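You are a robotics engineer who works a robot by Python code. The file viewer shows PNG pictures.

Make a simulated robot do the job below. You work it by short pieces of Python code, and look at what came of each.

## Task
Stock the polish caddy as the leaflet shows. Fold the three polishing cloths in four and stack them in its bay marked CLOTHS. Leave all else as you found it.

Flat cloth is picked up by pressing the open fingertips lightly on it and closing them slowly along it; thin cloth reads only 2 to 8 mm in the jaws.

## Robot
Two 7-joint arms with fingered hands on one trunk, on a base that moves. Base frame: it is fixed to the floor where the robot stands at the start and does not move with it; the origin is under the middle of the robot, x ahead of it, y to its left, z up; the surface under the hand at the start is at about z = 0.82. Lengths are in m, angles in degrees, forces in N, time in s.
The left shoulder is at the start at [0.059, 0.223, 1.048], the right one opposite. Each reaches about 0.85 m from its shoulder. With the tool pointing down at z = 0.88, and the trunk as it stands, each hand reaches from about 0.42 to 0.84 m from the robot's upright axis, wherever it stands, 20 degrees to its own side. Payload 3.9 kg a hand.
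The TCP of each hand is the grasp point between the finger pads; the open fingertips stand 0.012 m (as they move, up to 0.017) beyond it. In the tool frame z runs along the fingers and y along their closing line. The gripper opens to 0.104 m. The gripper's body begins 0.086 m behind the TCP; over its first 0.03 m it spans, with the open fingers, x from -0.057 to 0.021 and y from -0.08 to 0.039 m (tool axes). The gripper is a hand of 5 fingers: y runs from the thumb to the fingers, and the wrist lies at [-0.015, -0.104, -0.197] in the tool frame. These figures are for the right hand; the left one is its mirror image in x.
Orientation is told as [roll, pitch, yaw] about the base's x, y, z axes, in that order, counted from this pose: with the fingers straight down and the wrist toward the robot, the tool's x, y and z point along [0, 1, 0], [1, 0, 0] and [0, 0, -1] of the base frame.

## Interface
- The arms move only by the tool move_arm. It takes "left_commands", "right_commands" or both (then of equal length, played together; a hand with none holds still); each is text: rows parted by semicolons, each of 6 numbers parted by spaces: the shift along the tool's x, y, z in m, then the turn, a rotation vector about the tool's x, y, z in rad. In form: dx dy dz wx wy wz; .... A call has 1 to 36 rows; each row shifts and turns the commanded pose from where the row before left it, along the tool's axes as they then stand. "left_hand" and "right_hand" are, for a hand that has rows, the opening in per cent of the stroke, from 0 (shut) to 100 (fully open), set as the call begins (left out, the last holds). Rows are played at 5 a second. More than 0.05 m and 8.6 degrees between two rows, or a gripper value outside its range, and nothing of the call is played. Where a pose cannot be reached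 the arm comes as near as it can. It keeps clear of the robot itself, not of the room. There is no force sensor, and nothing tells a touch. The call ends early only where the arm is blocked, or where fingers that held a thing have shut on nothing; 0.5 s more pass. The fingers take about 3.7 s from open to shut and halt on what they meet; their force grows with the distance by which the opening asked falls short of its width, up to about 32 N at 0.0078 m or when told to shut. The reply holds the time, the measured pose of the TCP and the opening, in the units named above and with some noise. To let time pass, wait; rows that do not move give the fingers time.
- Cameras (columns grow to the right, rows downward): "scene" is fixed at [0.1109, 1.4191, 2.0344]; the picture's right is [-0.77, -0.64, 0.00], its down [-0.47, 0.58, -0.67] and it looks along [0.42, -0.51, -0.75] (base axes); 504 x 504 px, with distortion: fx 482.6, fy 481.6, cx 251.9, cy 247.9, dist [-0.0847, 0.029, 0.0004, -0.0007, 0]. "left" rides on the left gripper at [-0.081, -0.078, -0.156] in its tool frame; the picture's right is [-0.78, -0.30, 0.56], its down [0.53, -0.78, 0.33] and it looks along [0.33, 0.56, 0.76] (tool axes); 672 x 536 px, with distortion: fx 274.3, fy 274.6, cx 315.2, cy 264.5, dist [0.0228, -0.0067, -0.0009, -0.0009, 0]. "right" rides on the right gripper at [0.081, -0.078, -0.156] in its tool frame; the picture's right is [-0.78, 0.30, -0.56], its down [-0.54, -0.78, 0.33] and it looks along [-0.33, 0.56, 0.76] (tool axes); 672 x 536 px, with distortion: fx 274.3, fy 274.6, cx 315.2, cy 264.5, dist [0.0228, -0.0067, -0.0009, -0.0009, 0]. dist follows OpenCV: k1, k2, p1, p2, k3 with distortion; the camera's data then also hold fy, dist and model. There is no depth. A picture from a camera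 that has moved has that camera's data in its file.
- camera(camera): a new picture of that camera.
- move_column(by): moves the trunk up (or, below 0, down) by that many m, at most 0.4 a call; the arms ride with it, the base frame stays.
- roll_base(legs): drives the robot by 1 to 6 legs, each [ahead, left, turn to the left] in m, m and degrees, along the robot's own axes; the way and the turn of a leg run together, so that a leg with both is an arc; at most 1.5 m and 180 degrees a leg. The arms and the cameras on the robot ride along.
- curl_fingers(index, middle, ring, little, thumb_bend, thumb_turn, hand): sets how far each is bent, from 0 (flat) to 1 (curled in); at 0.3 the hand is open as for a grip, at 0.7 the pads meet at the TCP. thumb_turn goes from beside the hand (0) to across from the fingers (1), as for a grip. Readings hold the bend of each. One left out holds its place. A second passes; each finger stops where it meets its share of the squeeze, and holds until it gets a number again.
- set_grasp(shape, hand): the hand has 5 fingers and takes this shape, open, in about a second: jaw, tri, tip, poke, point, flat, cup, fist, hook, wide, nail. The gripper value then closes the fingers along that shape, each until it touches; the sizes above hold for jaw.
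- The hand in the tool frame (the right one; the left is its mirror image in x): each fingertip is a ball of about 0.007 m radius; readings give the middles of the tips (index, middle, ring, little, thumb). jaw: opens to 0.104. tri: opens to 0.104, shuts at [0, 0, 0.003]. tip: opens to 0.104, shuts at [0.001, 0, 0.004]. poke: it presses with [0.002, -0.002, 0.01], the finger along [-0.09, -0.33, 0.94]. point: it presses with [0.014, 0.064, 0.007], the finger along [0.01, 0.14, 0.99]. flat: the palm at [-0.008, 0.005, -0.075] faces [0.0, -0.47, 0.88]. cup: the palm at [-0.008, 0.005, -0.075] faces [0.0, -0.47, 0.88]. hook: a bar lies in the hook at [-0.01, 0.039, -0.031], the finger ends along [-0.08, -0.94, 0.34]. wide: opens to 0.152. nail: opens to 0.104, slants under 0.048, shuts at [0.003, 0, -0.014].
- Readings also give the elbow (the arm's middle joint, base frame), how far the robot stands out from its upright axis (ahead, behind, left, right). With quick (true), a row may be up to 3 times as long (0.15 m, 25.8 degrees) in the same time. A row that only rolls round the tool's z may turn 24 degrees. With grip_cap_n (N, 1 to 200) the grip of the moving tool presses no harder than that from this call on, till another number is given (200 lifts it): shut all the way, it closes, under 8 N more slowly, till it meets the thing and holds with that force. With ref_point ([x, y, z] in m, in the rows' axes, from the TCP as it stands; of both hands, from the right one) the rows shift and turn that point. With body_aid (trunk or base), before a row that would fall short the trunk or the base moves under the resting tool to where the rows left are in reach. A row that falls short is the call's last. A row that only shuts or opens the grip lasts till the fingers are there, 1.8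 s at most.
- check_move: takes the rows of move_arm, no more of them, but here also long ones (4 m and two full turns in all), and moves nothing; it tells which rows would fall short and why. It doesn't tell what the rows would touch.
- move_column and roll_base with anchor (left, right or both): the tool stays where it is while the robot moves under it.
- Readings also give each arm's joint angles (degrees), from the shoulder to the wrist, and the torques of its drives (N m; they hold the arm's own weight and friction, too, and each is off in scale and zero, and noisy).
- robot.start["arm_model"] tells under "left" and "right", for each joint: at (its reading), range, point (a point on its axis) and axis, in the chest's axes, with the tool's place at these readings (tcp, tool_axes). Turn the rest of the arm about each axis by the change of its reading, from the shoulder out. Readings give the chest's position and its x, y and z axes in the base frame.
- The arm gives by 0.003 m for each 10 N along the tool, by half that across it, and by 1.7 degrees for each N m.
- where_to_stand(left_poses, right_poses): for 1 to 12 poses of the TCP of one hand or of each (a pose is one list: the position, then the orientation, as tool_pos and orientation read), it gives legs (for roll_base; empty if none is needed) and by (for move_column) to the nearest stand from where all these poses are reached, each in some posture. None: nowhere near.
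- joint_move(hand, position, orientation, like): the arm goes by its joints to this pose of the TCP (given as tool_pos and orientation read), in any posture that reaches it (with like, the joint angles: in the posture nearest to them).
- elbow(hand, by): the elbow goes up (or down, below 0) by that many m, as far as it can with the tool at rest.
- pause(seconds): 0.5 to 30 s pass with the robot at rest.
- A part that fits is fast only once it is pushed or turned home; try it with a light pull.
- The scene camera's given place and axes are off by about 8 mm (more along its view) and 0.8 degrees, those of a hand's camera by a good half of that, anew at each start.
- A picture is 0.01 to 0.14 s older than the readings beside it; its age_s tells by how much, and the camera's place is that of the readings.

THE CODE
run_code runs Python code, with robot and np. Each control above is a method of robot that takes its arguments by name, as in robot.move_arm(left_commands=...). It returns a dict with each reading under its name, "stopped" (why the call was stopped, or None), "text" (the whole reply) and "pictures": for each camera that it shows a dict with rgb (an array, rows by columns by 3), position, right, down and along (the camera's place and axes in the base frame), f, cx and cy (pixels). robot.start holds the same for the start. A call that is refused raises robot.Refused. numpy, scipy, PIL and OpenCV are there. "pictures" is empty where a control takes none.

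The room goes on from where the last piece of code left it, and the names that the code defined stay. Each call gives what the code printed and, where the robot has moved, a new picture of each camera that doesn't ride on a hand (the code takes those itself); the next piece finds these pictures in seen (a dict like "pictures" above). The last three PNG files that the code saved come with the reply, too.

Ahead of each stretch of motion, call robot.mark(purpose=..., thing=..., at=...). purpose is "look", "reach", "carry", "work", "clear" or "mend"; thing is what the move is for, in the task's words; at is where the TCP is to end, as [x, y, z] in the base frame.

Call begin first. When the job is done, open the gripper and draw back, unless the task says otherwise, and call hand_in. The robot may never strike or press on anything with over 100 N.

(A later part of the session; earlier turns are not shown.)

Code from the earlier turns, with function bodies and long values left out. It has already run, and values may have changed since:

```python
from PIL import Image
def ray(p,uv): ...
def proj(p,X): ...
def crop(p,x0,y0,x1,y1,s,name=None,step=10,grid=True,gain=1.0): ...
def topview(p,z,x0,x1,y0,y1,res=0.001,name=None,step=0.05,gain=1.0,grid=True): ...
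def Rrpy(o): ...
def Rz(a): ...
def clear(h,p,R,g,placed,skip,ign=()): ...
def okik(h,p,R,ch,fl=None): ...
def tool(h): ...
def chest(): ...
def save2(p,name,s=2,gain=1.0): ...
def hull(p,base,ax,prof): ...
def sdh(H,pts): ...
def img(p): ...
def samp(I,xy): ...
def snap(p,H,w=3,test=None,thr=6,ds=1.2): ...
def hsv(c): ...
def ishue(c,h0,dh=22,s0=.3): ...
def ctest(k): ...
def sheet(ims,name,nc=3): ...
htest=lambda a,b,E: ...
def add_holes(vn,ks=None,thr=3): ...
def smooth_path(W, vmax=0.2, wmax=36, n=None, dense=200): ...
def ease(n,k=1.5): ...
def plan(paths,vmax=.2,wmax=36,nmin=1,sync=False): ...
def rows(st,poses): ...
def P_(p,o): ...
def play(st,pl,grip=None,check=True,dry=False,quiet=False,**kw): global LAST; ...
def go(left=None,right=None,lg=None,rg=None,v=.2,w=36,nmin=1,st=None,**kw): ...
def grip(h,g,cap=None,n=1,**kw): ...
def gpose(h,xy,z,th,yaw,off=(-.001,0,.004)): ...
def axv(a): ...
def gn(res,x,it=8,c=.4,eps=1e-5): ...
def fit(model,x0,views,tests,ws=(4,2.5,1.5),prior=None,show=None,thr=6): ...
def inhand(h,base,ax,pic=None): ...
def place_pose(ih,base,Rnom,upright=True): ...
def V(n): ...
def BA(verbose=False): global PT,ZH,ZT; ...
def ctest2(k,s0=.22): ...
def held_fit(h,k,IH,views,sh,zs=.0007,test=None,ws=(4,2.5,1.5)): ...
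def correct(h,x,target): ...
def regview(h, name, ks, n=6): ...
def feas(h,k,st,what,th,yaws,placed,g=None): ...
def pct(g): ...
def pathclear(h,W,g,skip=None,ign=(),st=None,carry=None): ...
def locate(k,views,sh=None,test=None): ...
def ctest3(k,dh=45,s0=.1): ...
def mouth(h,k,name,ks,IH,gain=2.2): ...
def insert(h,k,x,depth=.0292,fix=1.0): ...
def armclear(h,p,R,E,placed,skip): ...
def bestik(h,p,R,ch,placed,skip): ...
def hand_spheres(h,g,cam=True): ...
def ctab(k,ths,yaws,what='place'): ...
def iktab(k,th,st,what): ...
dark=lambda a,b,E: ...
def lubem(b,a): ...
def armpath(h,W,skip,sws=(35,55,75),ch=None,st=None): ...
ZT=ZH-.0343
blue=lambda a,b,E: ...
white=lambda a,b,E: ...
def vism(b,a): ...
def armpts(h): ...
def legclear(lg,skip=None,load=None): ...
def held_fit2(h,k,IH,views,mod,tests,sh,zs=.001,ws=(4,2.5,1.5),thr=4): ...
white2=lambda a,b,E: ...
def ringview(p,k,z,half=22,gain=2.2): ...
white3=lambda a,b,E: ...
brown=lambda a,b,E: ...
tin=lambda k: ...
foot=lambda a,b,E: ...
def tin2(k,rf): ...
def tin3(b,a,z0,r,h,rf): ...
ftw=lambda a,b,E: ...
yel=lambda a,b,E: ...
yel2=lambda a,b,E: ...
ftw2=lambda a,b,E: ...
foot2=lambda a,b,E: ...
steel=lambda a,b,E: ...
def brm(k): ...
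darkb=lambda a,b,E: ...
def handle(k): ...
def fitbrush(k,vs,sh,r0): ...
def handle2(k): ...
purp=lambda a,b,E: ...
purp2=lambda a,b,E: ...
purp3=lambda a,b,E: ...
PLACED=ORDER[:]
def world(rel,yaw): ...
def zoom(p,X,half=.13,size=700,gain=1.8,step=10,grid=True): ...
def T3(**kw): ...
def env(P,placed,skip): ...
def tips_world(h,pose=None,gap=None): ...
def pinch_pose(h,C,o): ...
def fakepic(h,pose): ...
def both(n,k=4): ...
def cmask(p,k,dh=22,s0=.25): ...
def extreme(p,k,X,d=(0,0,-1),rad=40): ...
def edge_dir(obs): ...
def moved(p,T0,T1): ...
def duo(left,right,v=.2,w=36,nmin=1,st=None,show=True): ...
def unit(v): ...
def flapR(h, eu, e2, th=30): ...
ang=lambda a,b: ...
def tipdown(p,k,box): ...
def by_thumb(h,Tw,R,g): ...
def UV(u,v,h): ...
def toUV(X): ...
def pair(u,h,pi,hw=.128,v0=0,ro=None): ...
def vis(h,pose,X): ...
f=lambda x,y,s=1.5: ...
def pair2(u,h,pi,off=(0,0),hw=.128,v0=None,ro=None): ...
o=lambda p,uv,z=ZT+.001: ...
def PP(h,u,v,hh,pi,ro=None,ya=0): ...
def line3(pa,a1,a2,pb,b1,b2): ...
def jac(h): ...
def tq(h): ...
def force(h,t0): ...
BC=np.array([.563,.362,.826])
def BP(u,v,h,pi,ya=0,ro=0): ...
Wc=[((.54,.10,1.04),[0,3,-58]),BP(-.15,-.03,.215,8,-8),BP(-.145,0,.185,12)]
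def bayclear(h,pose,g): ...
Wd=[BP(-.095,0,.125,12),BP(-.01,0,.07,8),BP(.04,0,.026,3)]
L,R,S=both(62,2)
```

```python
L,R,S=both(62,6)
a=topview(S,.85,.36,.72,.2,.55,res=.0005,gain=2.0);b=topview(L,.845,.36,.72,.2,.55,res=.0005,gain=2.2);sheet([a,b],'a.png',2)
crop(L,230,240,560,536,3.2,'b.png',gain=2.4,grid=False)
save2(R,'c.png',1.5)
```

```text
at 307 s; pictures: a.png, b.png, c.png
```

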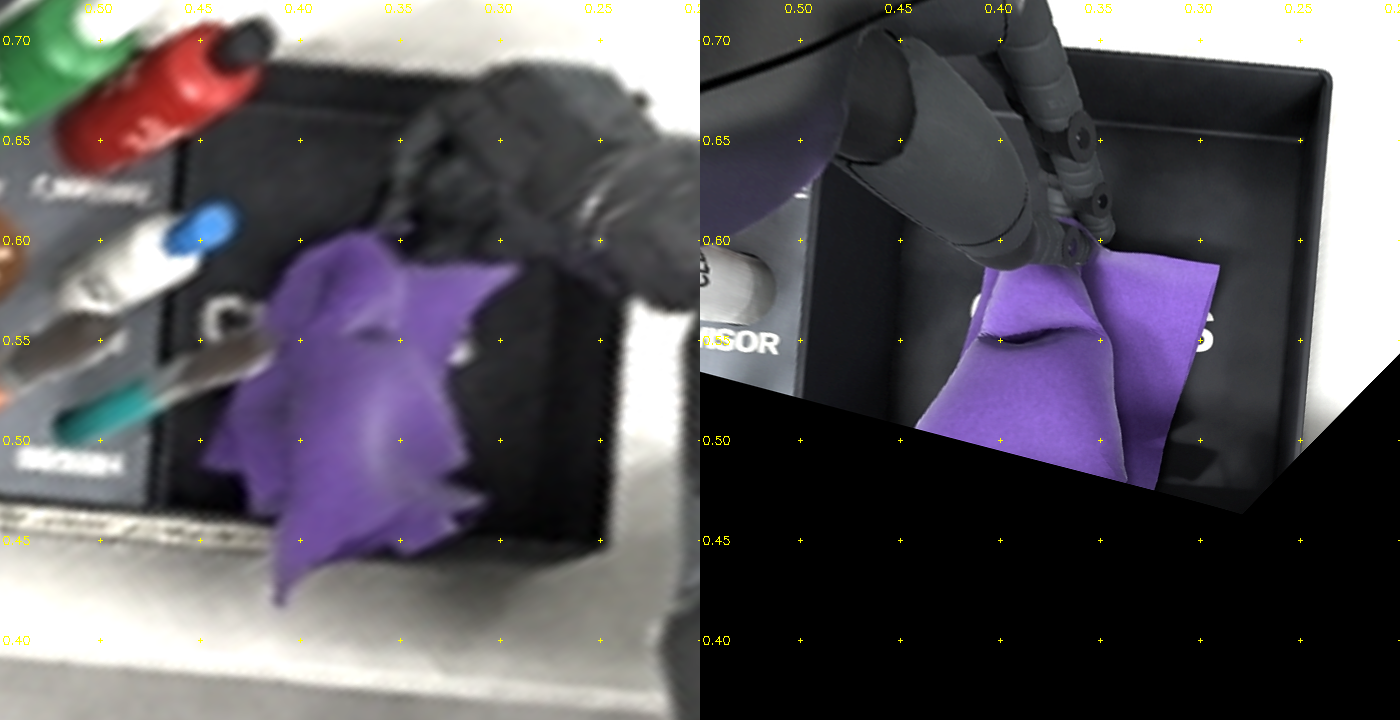

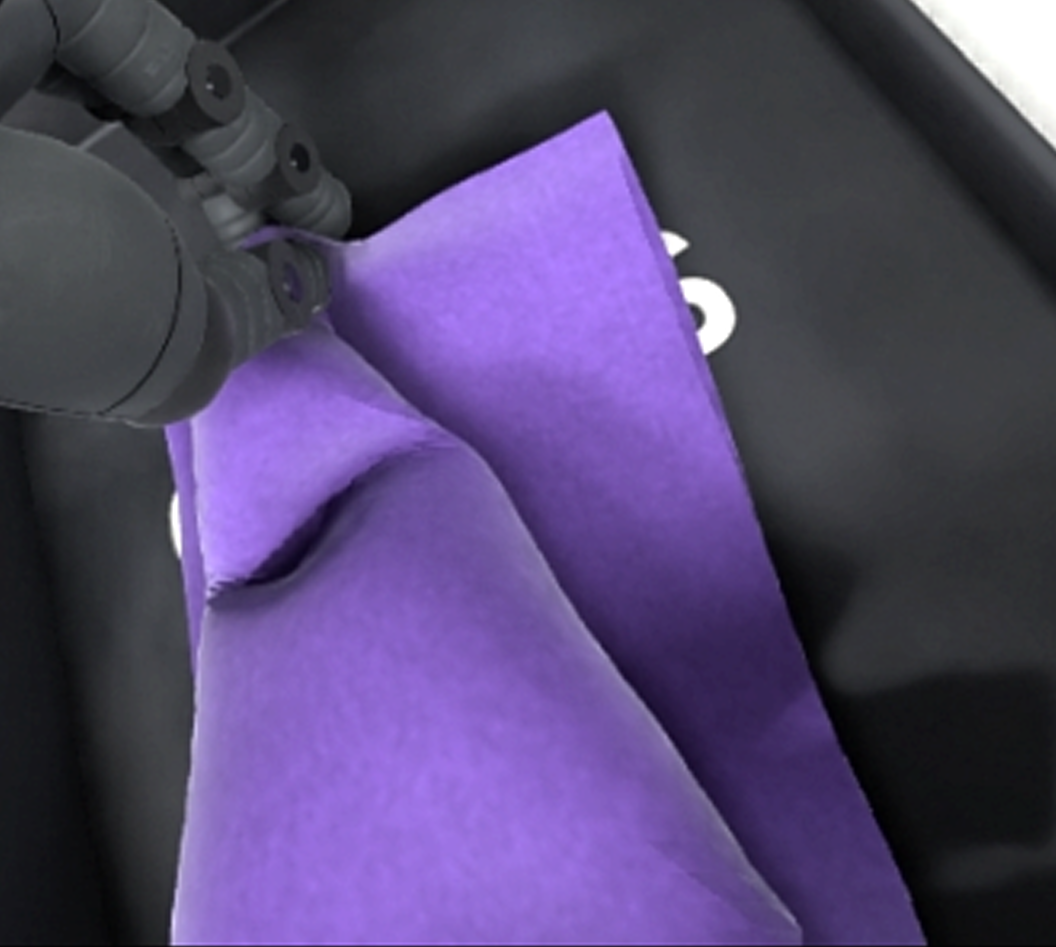

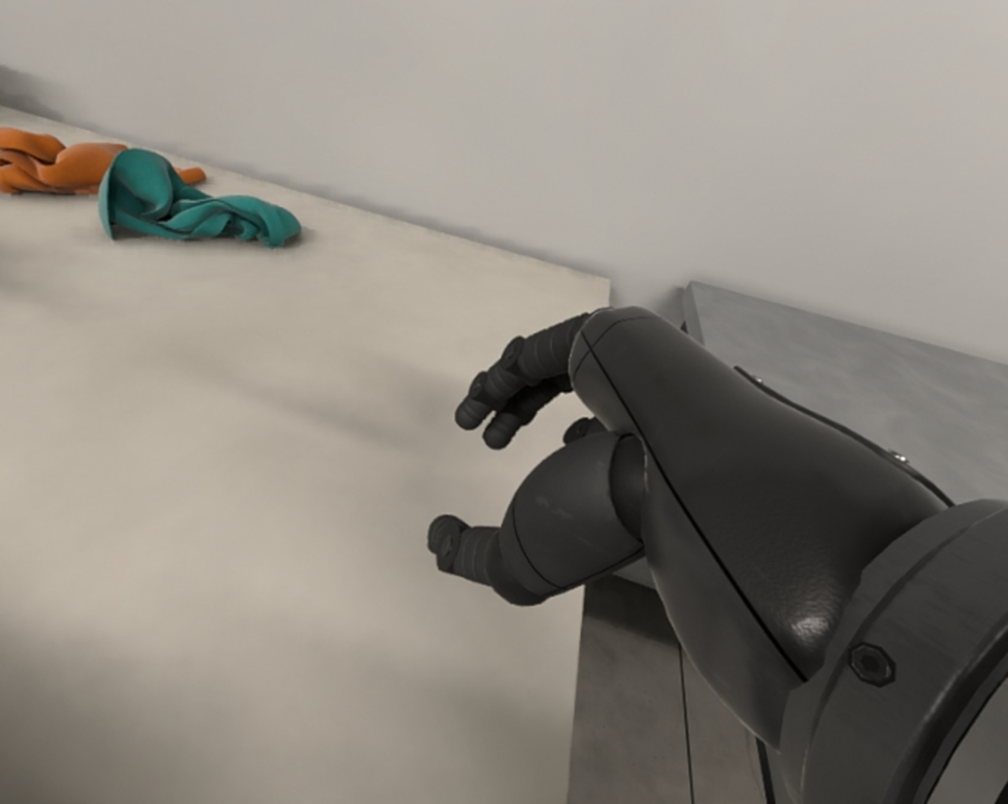

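```python
tp60=np.array([.6358,-.125,1.0085]);R60=Rrpy([0,-.3,-100.4])
for nm,kw in(('c4',dict(R60=(245,275.5),S60=(387,161))),('c4b',dict(R60=(245,275.5),S60=(375,150))),('e',dict(L60=(427.5,387),S60=(387,161))),('f',dict(L60=(402,452),S60=(375,150))),('f2',dict(L60=(402,452),S60=(387,161)))):
    X=T3(**kw);print(nm,((X-tp60)@R60).round(3),np.linalg.norm(X-tp60))
a=topview(V('L59'),ZT+.003,.50,.78,-.33,.10,res=.0005,gain=1.8);b=topview(V('R59'),ZT+.003,.50,.78,-.33,.10,res=.0005,gain=1.8)
sheet([a,b],'a.png',1)
crop(V('S60'),365,110,415,170,16,'b.png',gain=2.2)
```

```text
[ 0.6777 -0.1645  0.7622] [[-2.2, 4.1], [-0.8, -1.5]]
c4 [0.048 0.03  0.246] 0.2529234984695386
[ 0.7173 -0.1639  0.7649] [[6.9, -14.2], [2.9, 5.3]]
c4b [0.087 0.022 0.244] 0.25980997394626576
[ 0.6405 -0.0749  0.8283] [[-0.3, 0.4], [0.1, 0.1]]
e [-0.004 -0.051  0.18 ] 0.18712463291208467
[ 0.684  -0.0401  0.8793] [[-2.3, 1.8], [0.5, 0.4]]
f [ 0.032 -0.093  0.129] 0.1619290580749042
[ 0.6562 -0.0414  0.8646] [[26.4, -19.0], [-5.7, -4.8]]
f2 [ 0.005 -0.087  0.143] 0.16767257098996732
at 307 s; pictures: a.png, b.png
```

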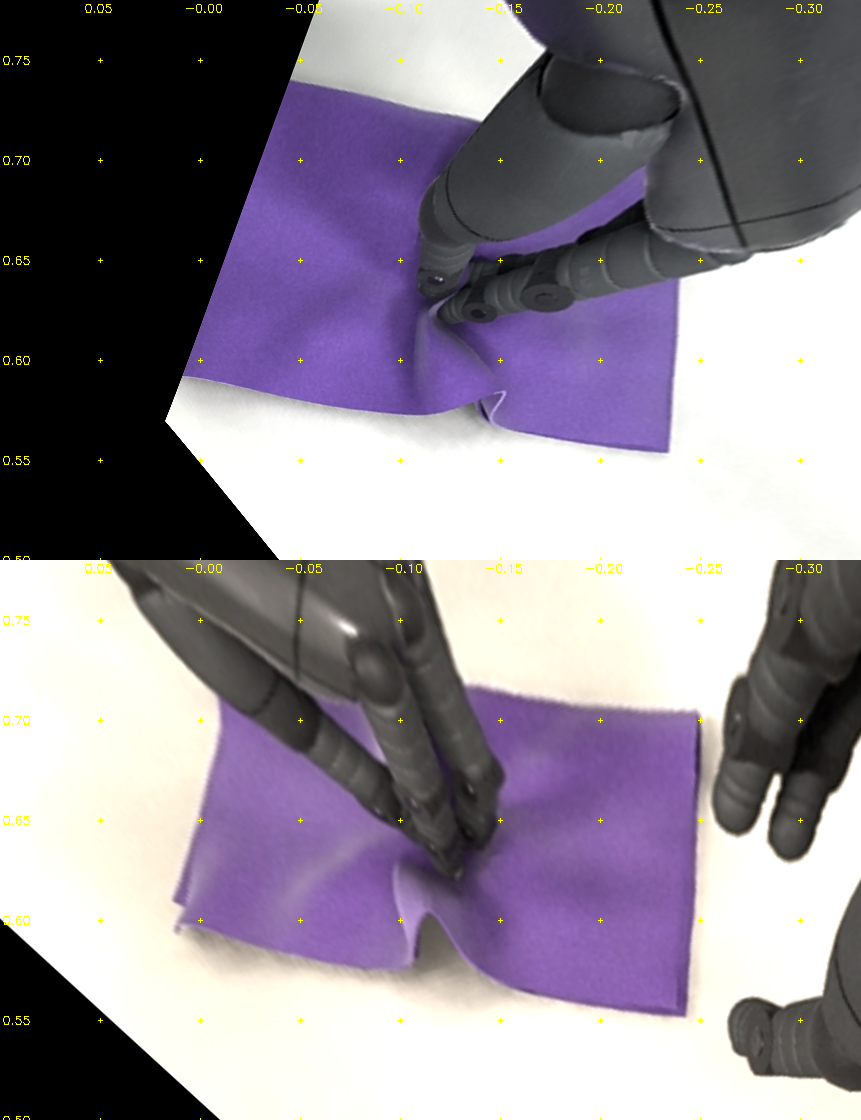

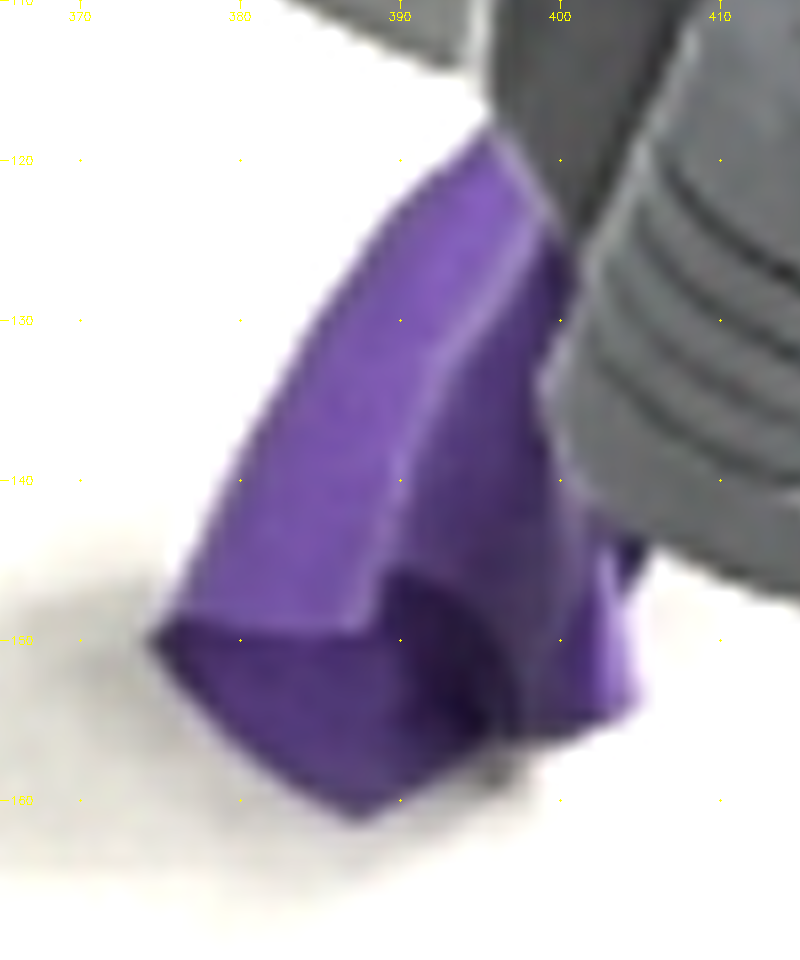

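```python
a=crop(V('R60'),65,100,165,260,6,None,gain=2.6,grid=False);b=crop(V('R59'),140,240,210,320,10,None,gain=2.2,grid=False);c=crop(V('L59'),340,215,410,285,10,None,gain=2.2,grid=False);d=crop(V('L60'),400,275,470,375,9,None,gain=2.2,grid=False)
sheet([a,b,c,d],'a.png',4)
crop(V('L62'),380,260,540,536,4,'b.png',gain=2.8,grid=False)
```

```text
at 307 s; pictures: b.png
```

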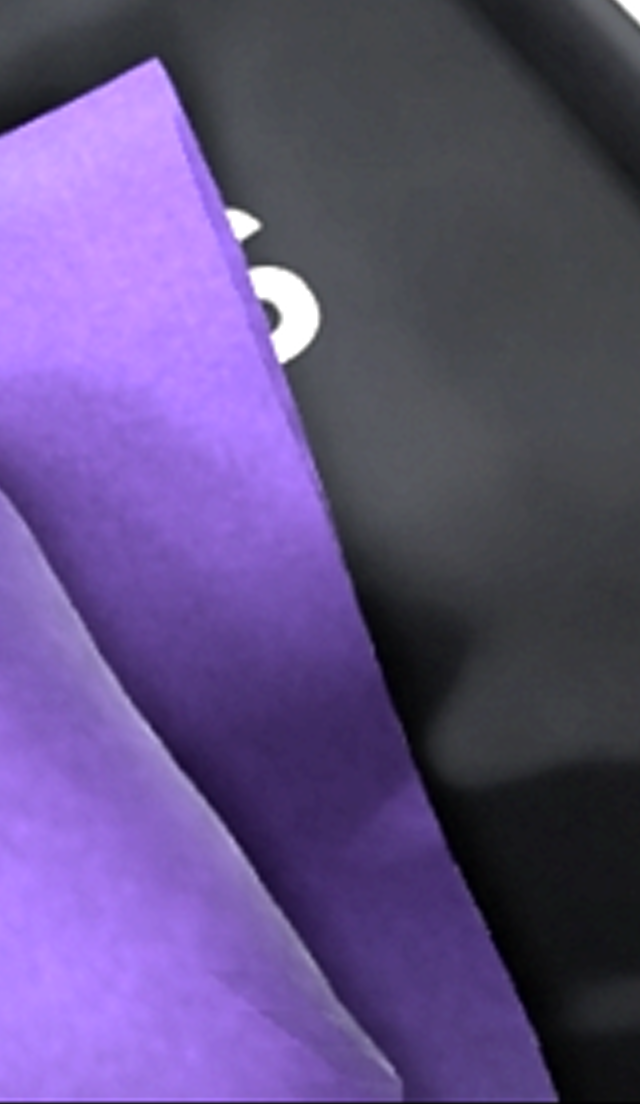

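```python
sheet([a,d],'a.png',2);sheet([b,c],'b.png',2)
```

```text
at 307 s; pictures: a.png, b.png
```

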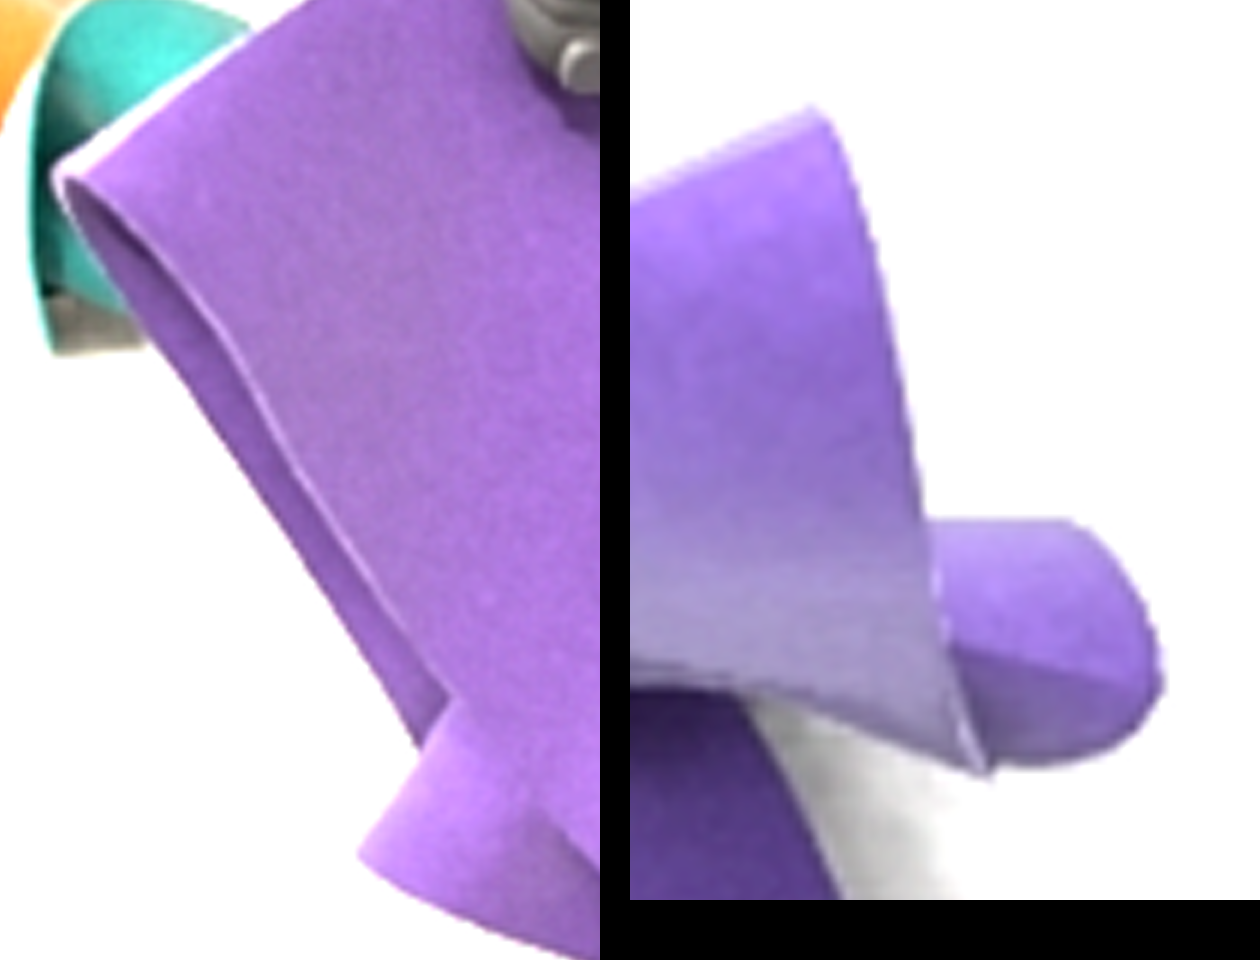

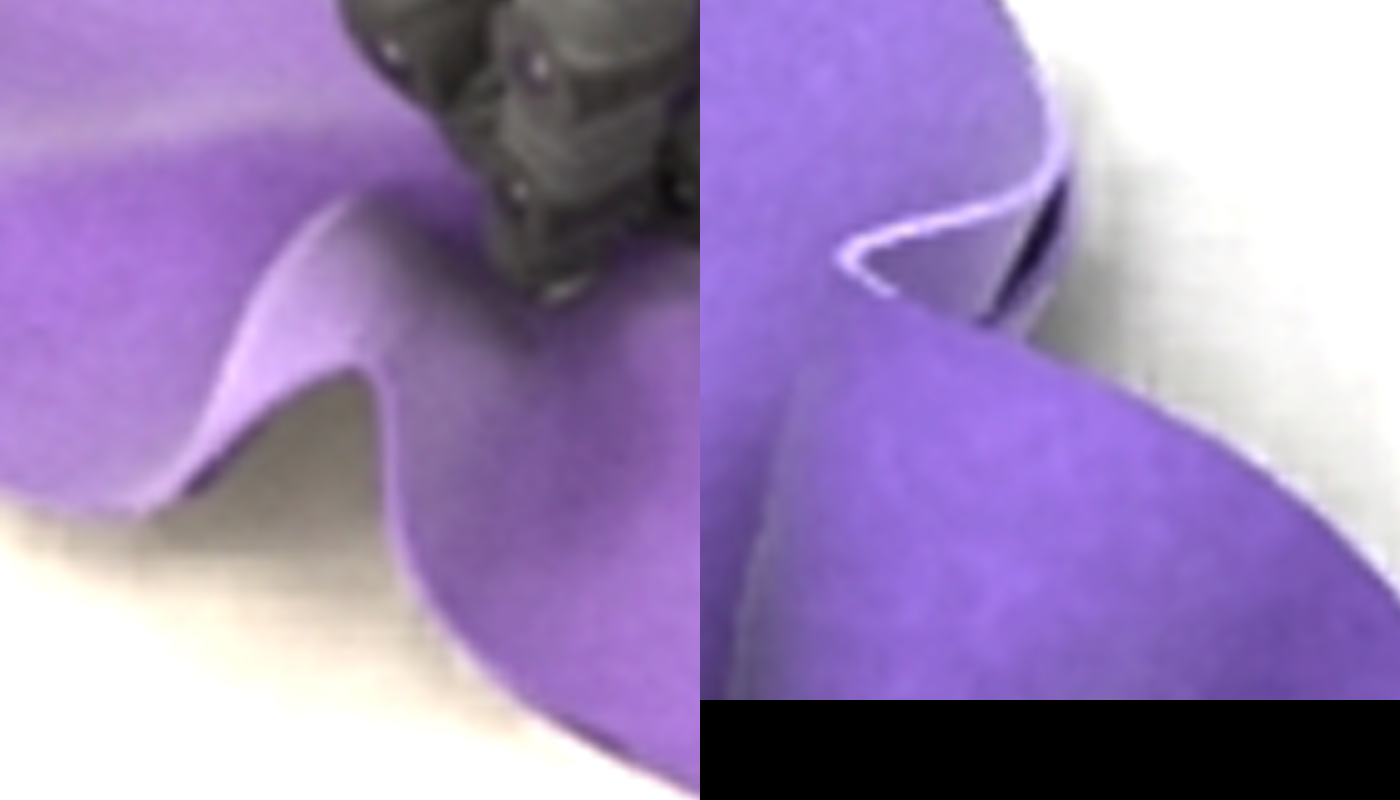

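```python
Wl=[((.57,.33,1.0),[0,-3,-5]),((.60,.17,1.19),[-3,-10,-5]),((.62,.03,1.26),[-5,-12,-5])]
Wr=[((.56,-.24,1.03),[75,-6,-5]),((.61,-.15,1.09),[115,0,-5])]
st,pl=duo(Wl,Wr,w=36)
pathclear('left',Wl,0.0,ign=('caddy',));armpath('right',Wr,None,sws=(20,35,55))
c=robot.check_move(**{h+'_commands':rows(st[h],pl[h]) for h in pl});print(c['text'][:200])
if 'every row is in reach' in c['text']:
    robot.mark(purpose='mend',thing='purple polishing cloth (inner layer slipped; take it by a corner again)',at=[.62,.03,1.26])
    play(st,pl,{'right':pct(.04)})
    r=robot.pause(seconds=2);LAST=r
    L,R,S=both(63,1)
    save2(L,'a.png',1.5);save2(R,'b.png',1.5);crop(S,340,20,480,180,6,'c.png',gain=1.5)
```

```text
dist [646, 638, 624, 608, 590, 568, 541, 512, 481, 447, 411, 373, 333, 293, 263, 248]
clear 220 rows 16
{'left': [30, 30, 30, 29, 26, 25, 25, 25, 26, 27, 29, 30, 30, 30, 30, 29], 'right': [15, 17, 19, 21, 24, 26, 28, 30, 30, 30, 30, 30, 30, 30, 30, 30]}
hand 26 mm to table at 0/49
arm {20: (-6, 15), 35: (6, 15), 55: (57, -15)}
every row is in reach
left fingertips at the last pose, as now bent (base frame): [[0.621, 0.02, 1.258], [0.624, 0.036, 1.258], [0.606, 0.061, 1.322], [0.605, 0.074, 1.326], [0.613, 0.031, 1.256]]
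rig
t 310.8 stopped: None base [0.105, -0.0507, -5.0] chest [0.0893, -0.0471, 1.1784]
  left [0.6207 0.0306 1.2611] [ -5.1 -11.8  -5. ] gap 0.0 q [131.2, 39.0, -93.2, 101.6, 82.4, -78.7, 66.1] el [0.371, 0.344, 1.345]
  right [ 0.6112 -0.1529  1.0899] [115.    0.3  -5.3] gap 0.0385 q [22.1, 23.9, -21.2, 102.6, 120.4, -22.2, 24.8] el [0.218, -0.409, 0.9]
  NOTE ["left joints allow a turn about the tool's z of: [140.0, -120.0]", "right joints allow a turn about the tool's z of: [170.0, -130.0]"]
at 314 s; pictures: scene, a.png, b.png, c.png
```

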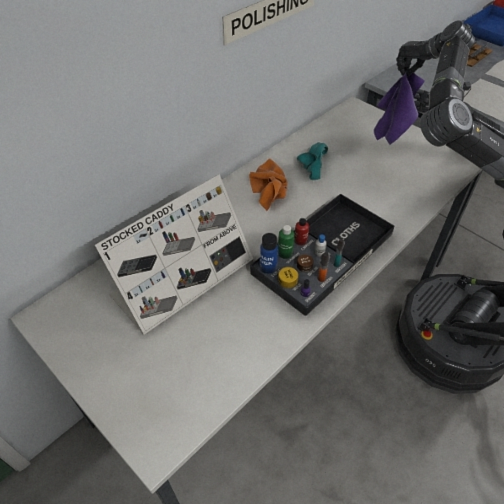

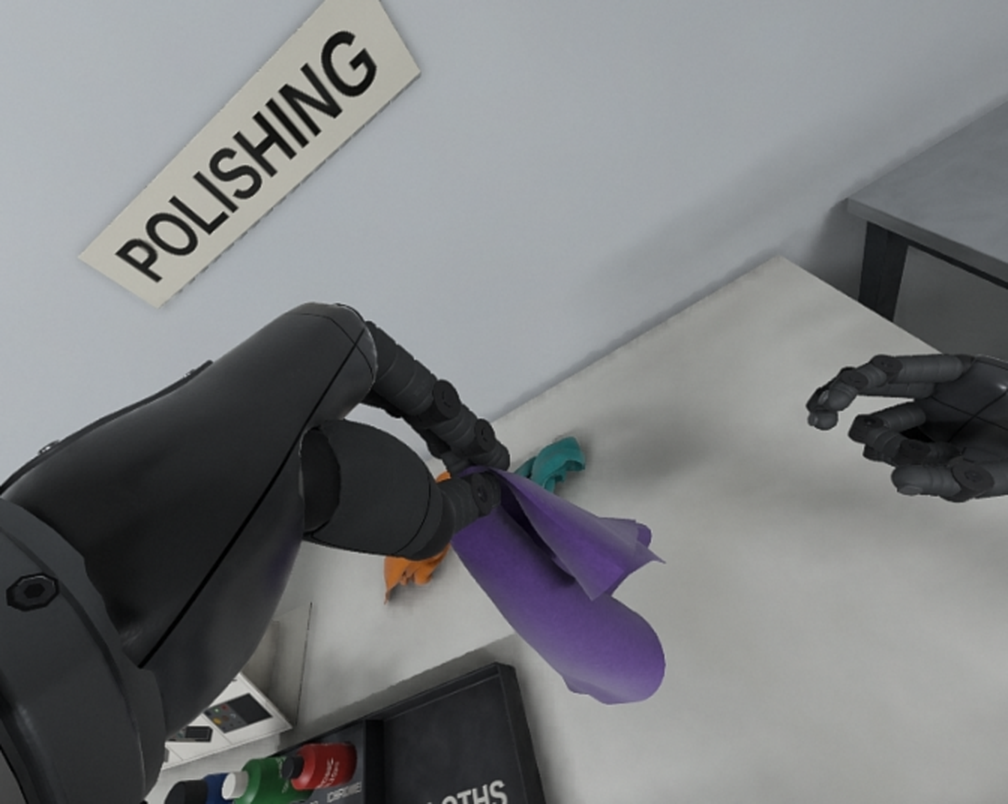

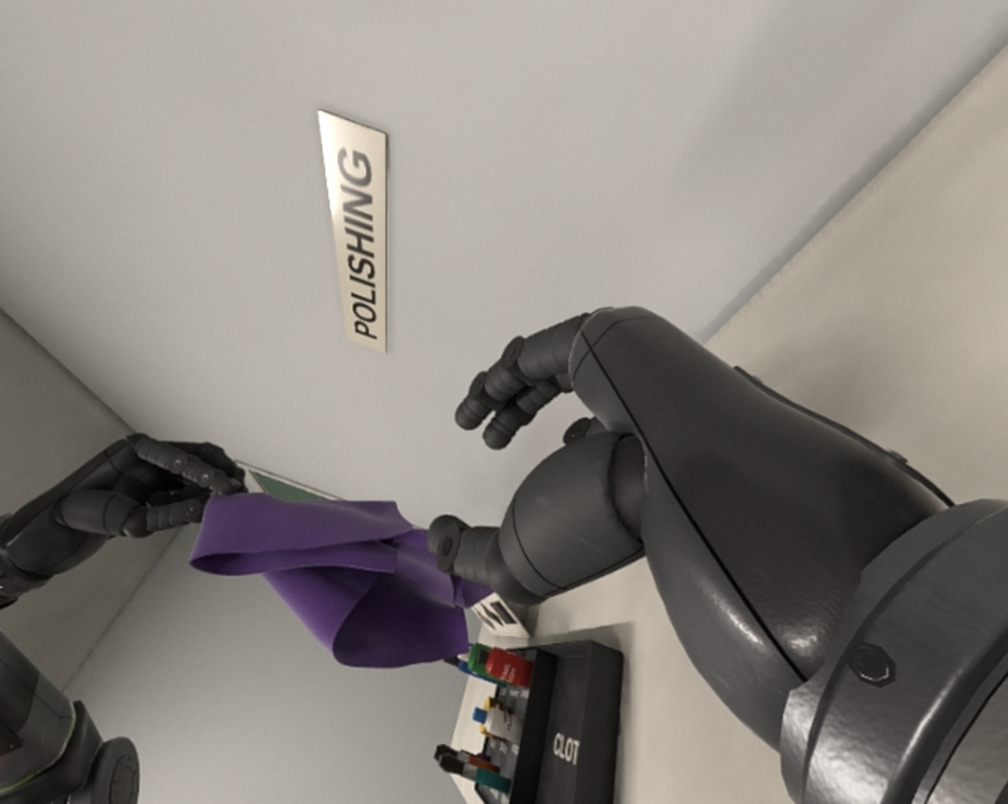

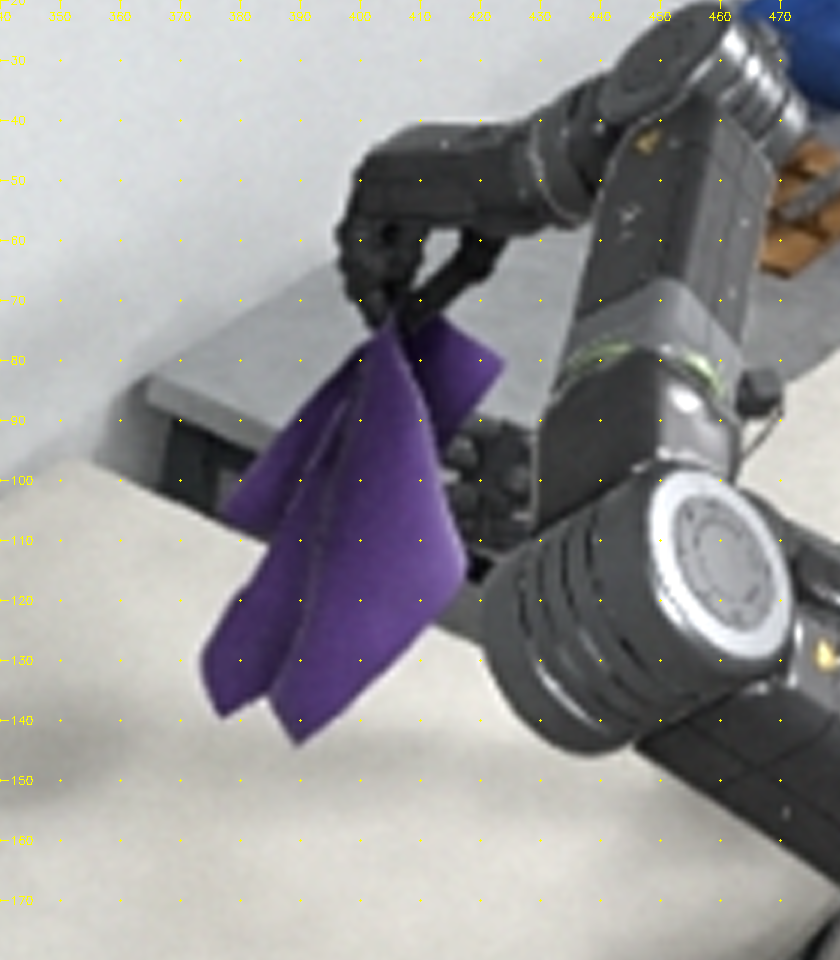

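```python
L,R,S=both(63,3)
a=crop(L,320,300,470,480,5.5,None,gain=2.2);b=crop(R,115,310,340,460,4.6,None,gain=2.4);sheet([a,b],'a.png',2)
```

```text
at 314 s; pictures: none, as the robot has not moved
```

```python
Image.fromarray(a).save('a.png');Image.fromarray(b).save('b.png');print(a.shape,b.shape)
```

```text
(990, 825, 3) (690, 1035, 3)
at 314 s; pictures: a.png, b.png
```

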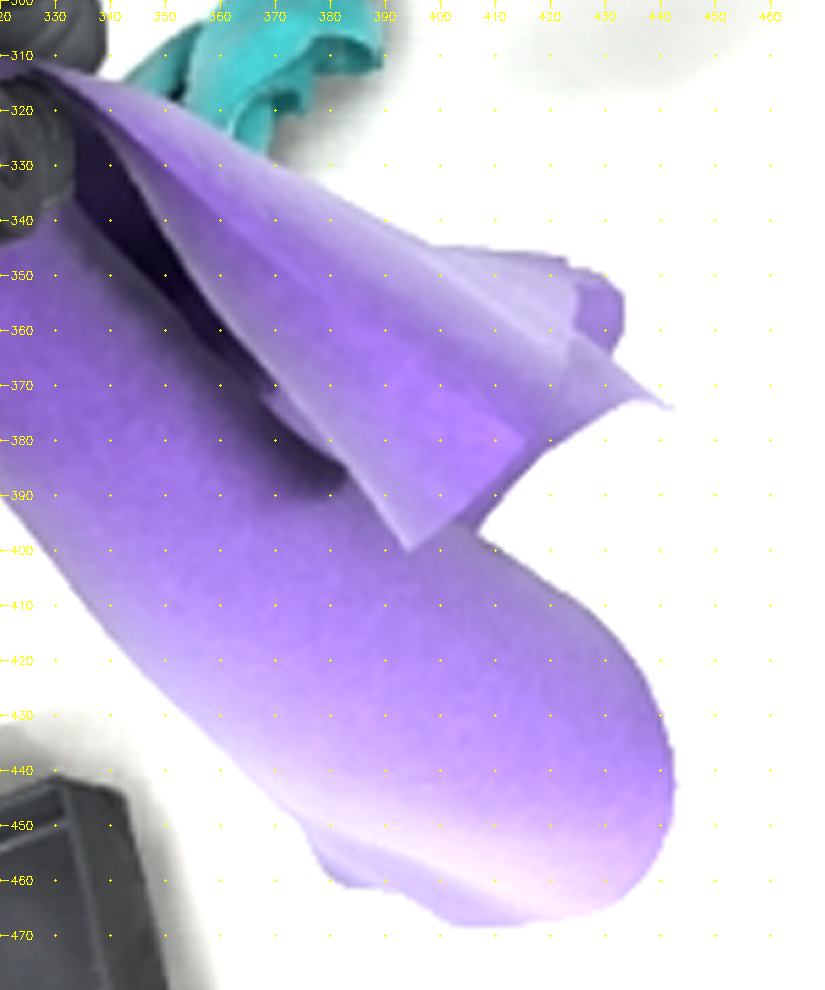

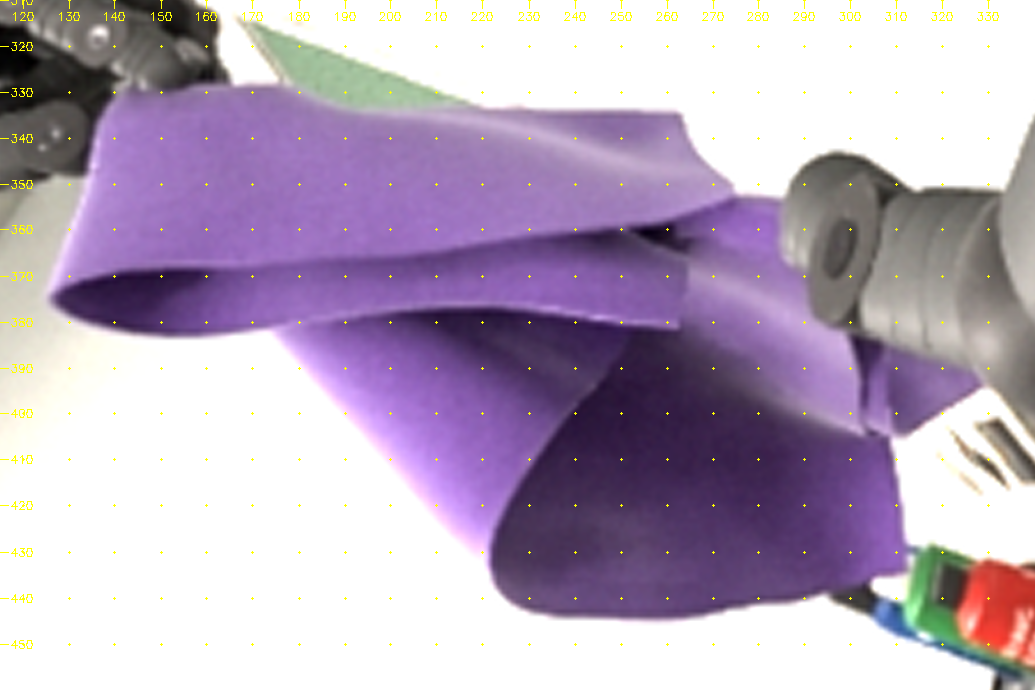

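```python
k1=T3(L63=(442,374),R63=(275,352.5));mid=T3(L63=(394,400),R63=(126,375))
def epi(pa,uv,pb,ds):
    d=ray(pa,np.array(uv,float))[0];return [(round(t,3),proj(pb,pa['position']+t*d).round(1).tolist(),(pa['position']+t*d).round(3).tolist()) for t in ds]
for e in epi(R,(262.5,381),L,np.arange(.27,.37,.01)): print(e,round(np.linalg.norm(np.array(e[2])-mid),3))
print(np.linalg.norm(k1-mid),proj(S,k1),proj(S,mid))
crop(L,355,335,455,415,11,'a.png',gain=1.9);crop(R,200,325,300,405,11,'b.png',gain=2.6)
```

```text
[ 0.6136 -0.0154  1.1065] [[-4.3, -14.7], [-1.5, 13.4]]
[0.5602 0.0099 1.2425] [[-1.8, -5.9], [-1.1, 3.1]]
(np.float64(0.27), [493.7, 364.7], [0.587, -0.053, 1.109]) 0.15
(np.float64(0.28), [481.4, 367.4], [0.589, -0.043, 1.11]) 0.146
(np.float64(0.29), [469.4, 370.0], [0.591, -0.034, 1.11]) 0.143
(np.float64(0.3), [457.7, 372.5], [0.594, -0.024, 1.111]) 0.14
(np.float64(0.31), [446.4, 375.0], [0.596, -0.014, 1.111]) 0.138
(np.float64(0.32), [435.4, 377.4], [0.599, -0.005, 1.112]) 0.137
(np.float64(0.33), [424.6, 379.7], [0.601, 0.005, 1.112]) 0.137
(np.float64(0.34), [414.2, 382.0], [0.604, 0.015, 1.113]) 0.137
(np.float64(0.35), [404.0, 384.3], [0.606, 0.025, 1.113]) 0.138
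(np.float64(0.36), [394.1, 386.4], [0.608, 0.034, 1.114]) 0.139
0.148343163585022 [402.2562 108.7608] [423.3477  81.1282]
at 314 s; pictures: a.png, b.png
```

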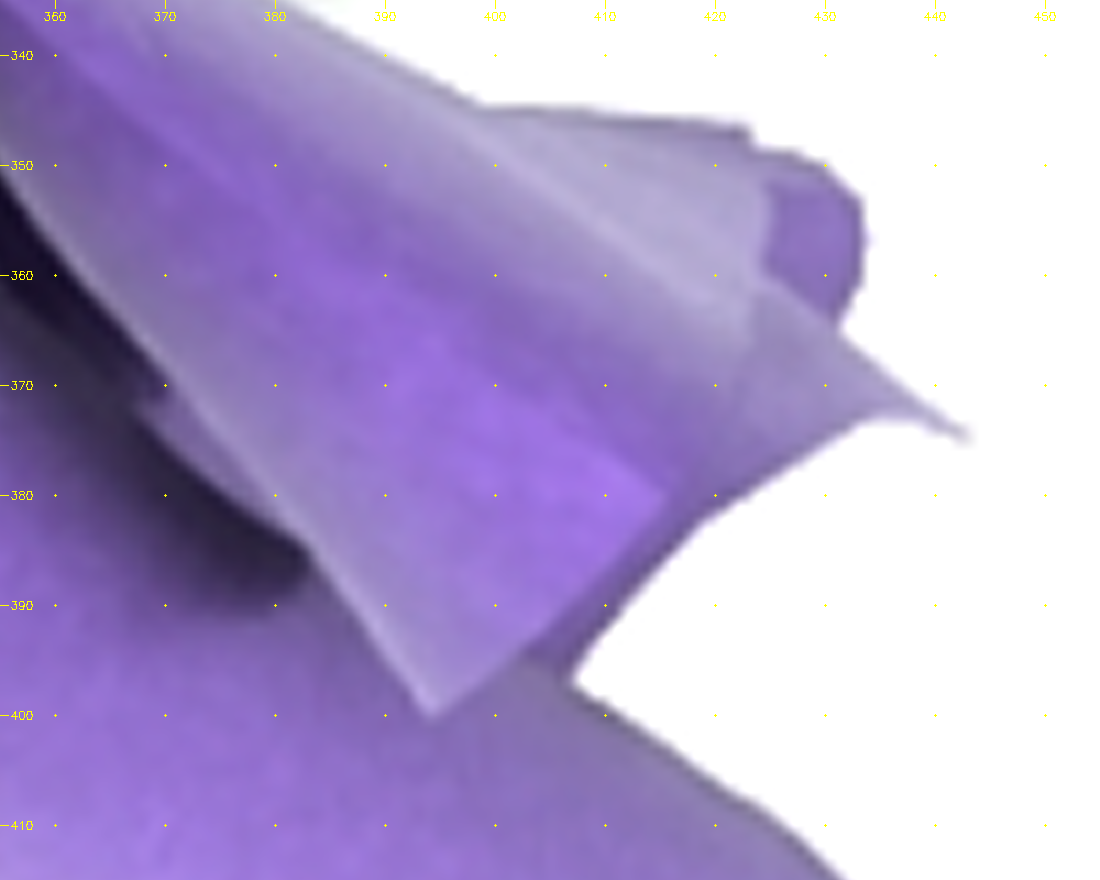

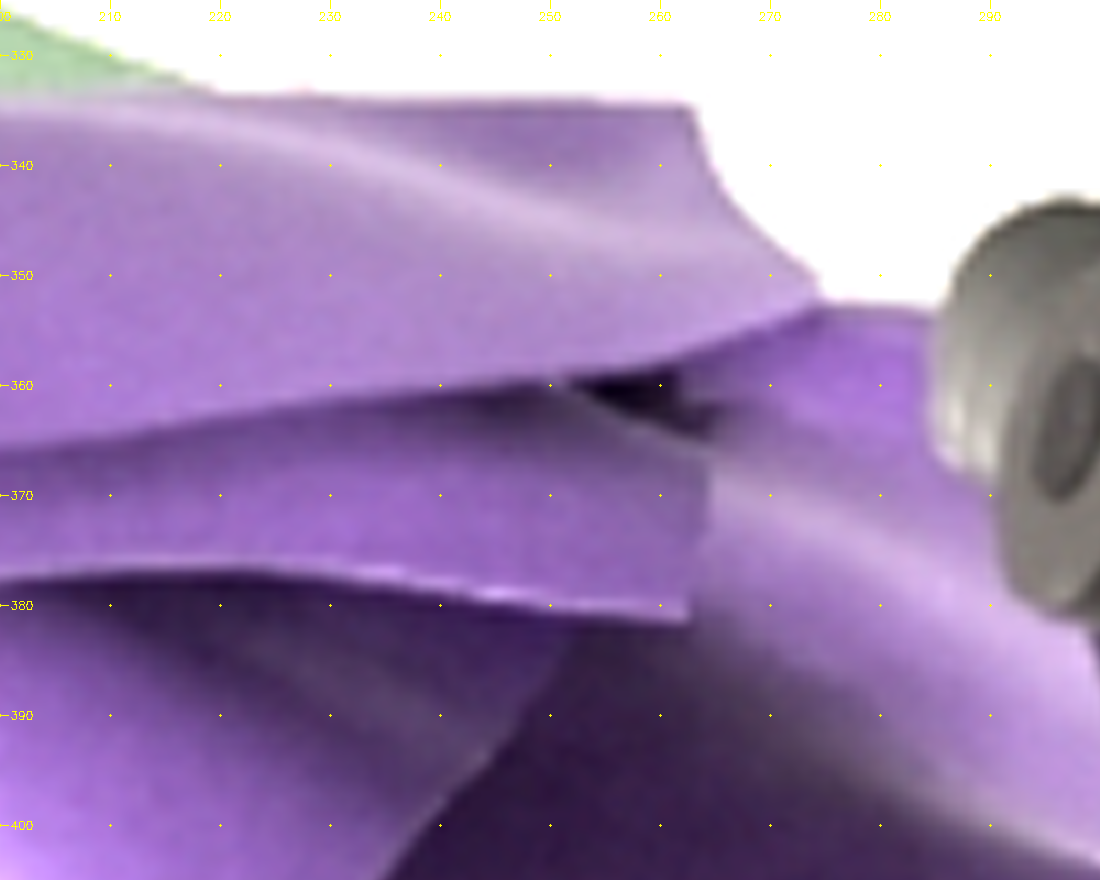

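```python
k2=T3(L63=(443.3,375),R63=(262.5,381))
for uv in((275,352.5),(263,334.5),(264.5,367)):
    print(uv)
    for e in epi(R,uv,L,np.arange(.30,.41,.015)): print('  ',e,round(np.linalg.norm(np.array(e[2])-mid),3),proj(S,np.array(e[2])).round())
print(T3(L63=(423,346.5),S63=(377,106)),T3(R63=(263,334.5),S63=(377,106)))
```

```text
[ 0.5971 -0.0118  1.1116] [[0.1, 0.3], [0.0, -0.3]]
(275, 352.5)
   (np.float64(0.3), [447.5, 342.9], [0.621, -0.032, 1.11]) 0.152 [403. 105.]
   (np.float64(0.315), [431.6, 345.5], [0.626, -0.018, 1.11]) 0.151 [400. 106.]
   (np.float64(0.33), [416.4, 348.0], [0.631, -0.004, 1.111]) 0.15 [396. 107.]
   (np.float64(0.345), [401.9, 350.4], [0.636, 0.01, 1.112]) 0.151 [393. 108.]
   (np.float64(0.36), [387.9, 352.7], [0.641, 0.024, 1.112]) 0.154 [390. 109.]
   (np.float64(0.375), [374.6, 354.9], [0.647, 0.038, 1.113]) 0.158 [387. 110.]
   (np.float64(0.39), [361.8, 357.1], [0.652, 0.053, 1.114]) 0.164 [383. 111.]
   (np.float64(0.405), [349.5, 359.1], [0.657, 0.067, 1.114]) 0.171 [380. 112.]
(263, 334.5)
   (np.float64(0.3), [441.5, 323.6], [0.633, -0.038, 1.128]) 0.144 [402.  99.]
   (np.float64(0.315), [425.1, 325.8], [0.638, -0.024, 1.129]) 0.142 [398.  99.]
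   (np.float64(0.33), [409.5, 327.8], [0.644, -0.01, 1.131]) 0.141 [395. 100.]
   (np.float64(0.345), [394.5, 329.8], [0.649, 0.004, 1.133]) 0.141 [392. 101.]
   (np.float64(0.36), [380.1, 331.7], [0.655, 0.017, 1.134]) 0.144 [389. 101.]
   (np.float64(0.375), [366.3, 333.6], [0.66, 0.031, 1.136]) 0.148 [386. 102.]
   (np.float64(0.39), [353.1, 335.3], [0.666, 0.045, 1.137]) 0.154 [382. 103.]
   (np.float64(0.405), [340.4, 337.0], [0.672, 0.059, 1.139]) 0.16 [379. 103.]
(264.5, 367)
   (np.float64(0.3), [452.1, 357.9], [0.606, -0.027, 1.114]) 0.141 [406. 106.]
   (np.float64(0.315), [435.4, 361.0], [0.61, -0.013, 1.115]) 0.139 [403. 107.]
   (np.float64(0.33), [419.5, 364.1], [0.614, 0.001, 1.116]) 0.138 [401. 108.]
   (np.float64(0.345), [404.2, 367.0], [0.619, 0.016, 1.117]) 0.139 [397. 109.]
   (np.float64(0.36), [389.6, 369.9], [0.623, 0.03, 1.118]) 0.141 [394. 110.]
   (np.float64(0.375), [375.5, 372.6], [0.627, 0.044, 1.119]) 0.145 [391. 112.]
   (np.float64(0.39), [361.9, 375.2], [0.631, 0.059, 1.12]) 0.15 [388. 113.]
   (np.float64(0.405), [348.8, 377.8], [0.636, 0.073, 1.121]) 0.157 [385. 114.]
[ 0.6743 -0.0045  1.0773] [[-16.8, -19.8], [6.4, 5.0]]
[0.673  0.0681 1.1371] [[1.3, 2.1], [-0.2, -1.1]]
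[ 0.6743 -0.0045  1.0773] [0.673  0.0681 1.1371]
at 314 s; pictures: none, as the robot has not moved
```

```python
Cp=np.array([.619,.001,1.128]);pp,Rr=pinch_pose('right',Cp,[122,0,-25])
W=[(pp-.045*Rr[:,2],Rr),(pp,Rr)]
print([round(okik('right',*w,chest(),0)) for w in W]);st,pl=duo([tool('left')],W,v=.12)
robot.mark(purpose='reach',thing='two corners of the purple polishing cloth',at=[float(v) for v in pp])
go(right=W,rg=pct(.05),v=.11)
L,R,S=both(64,2)
crop(L,340,300,520,450,5.5,'a.png',gain=2);crop(R,170,230,390,420,4.8,'b.png',gain=2.4)
```

```text
[30, 30]
dist [245, 232, 217, 203, 188, 175, 159, 145, 139]
clear 113 rows 9
{'left': [29, 29, 29, 29, 29, 29, 29, 29, 29], 'right': [30, 30, 30, 30, 30, 30, 30, 30, 30]}
t 316.7 stopped: None base [0.105, -0.0507, -5.0] chest [0.0893, -0.0462, 1.1786]
  right [ 0.6172 -0.0019  1.1268] [122.2  -0.2 -24.8] gap 0.0482 q [28.4, 5.8, -45.9, 103.6, 112.7, 22.4, 12.2] el [0.264, -0.305, 0.89]
  NOTE ["right joints allow a turn about the tool's z of: [40.0, 0.0]"]
at 317 s; pictures: scene, a.png, b.png
```

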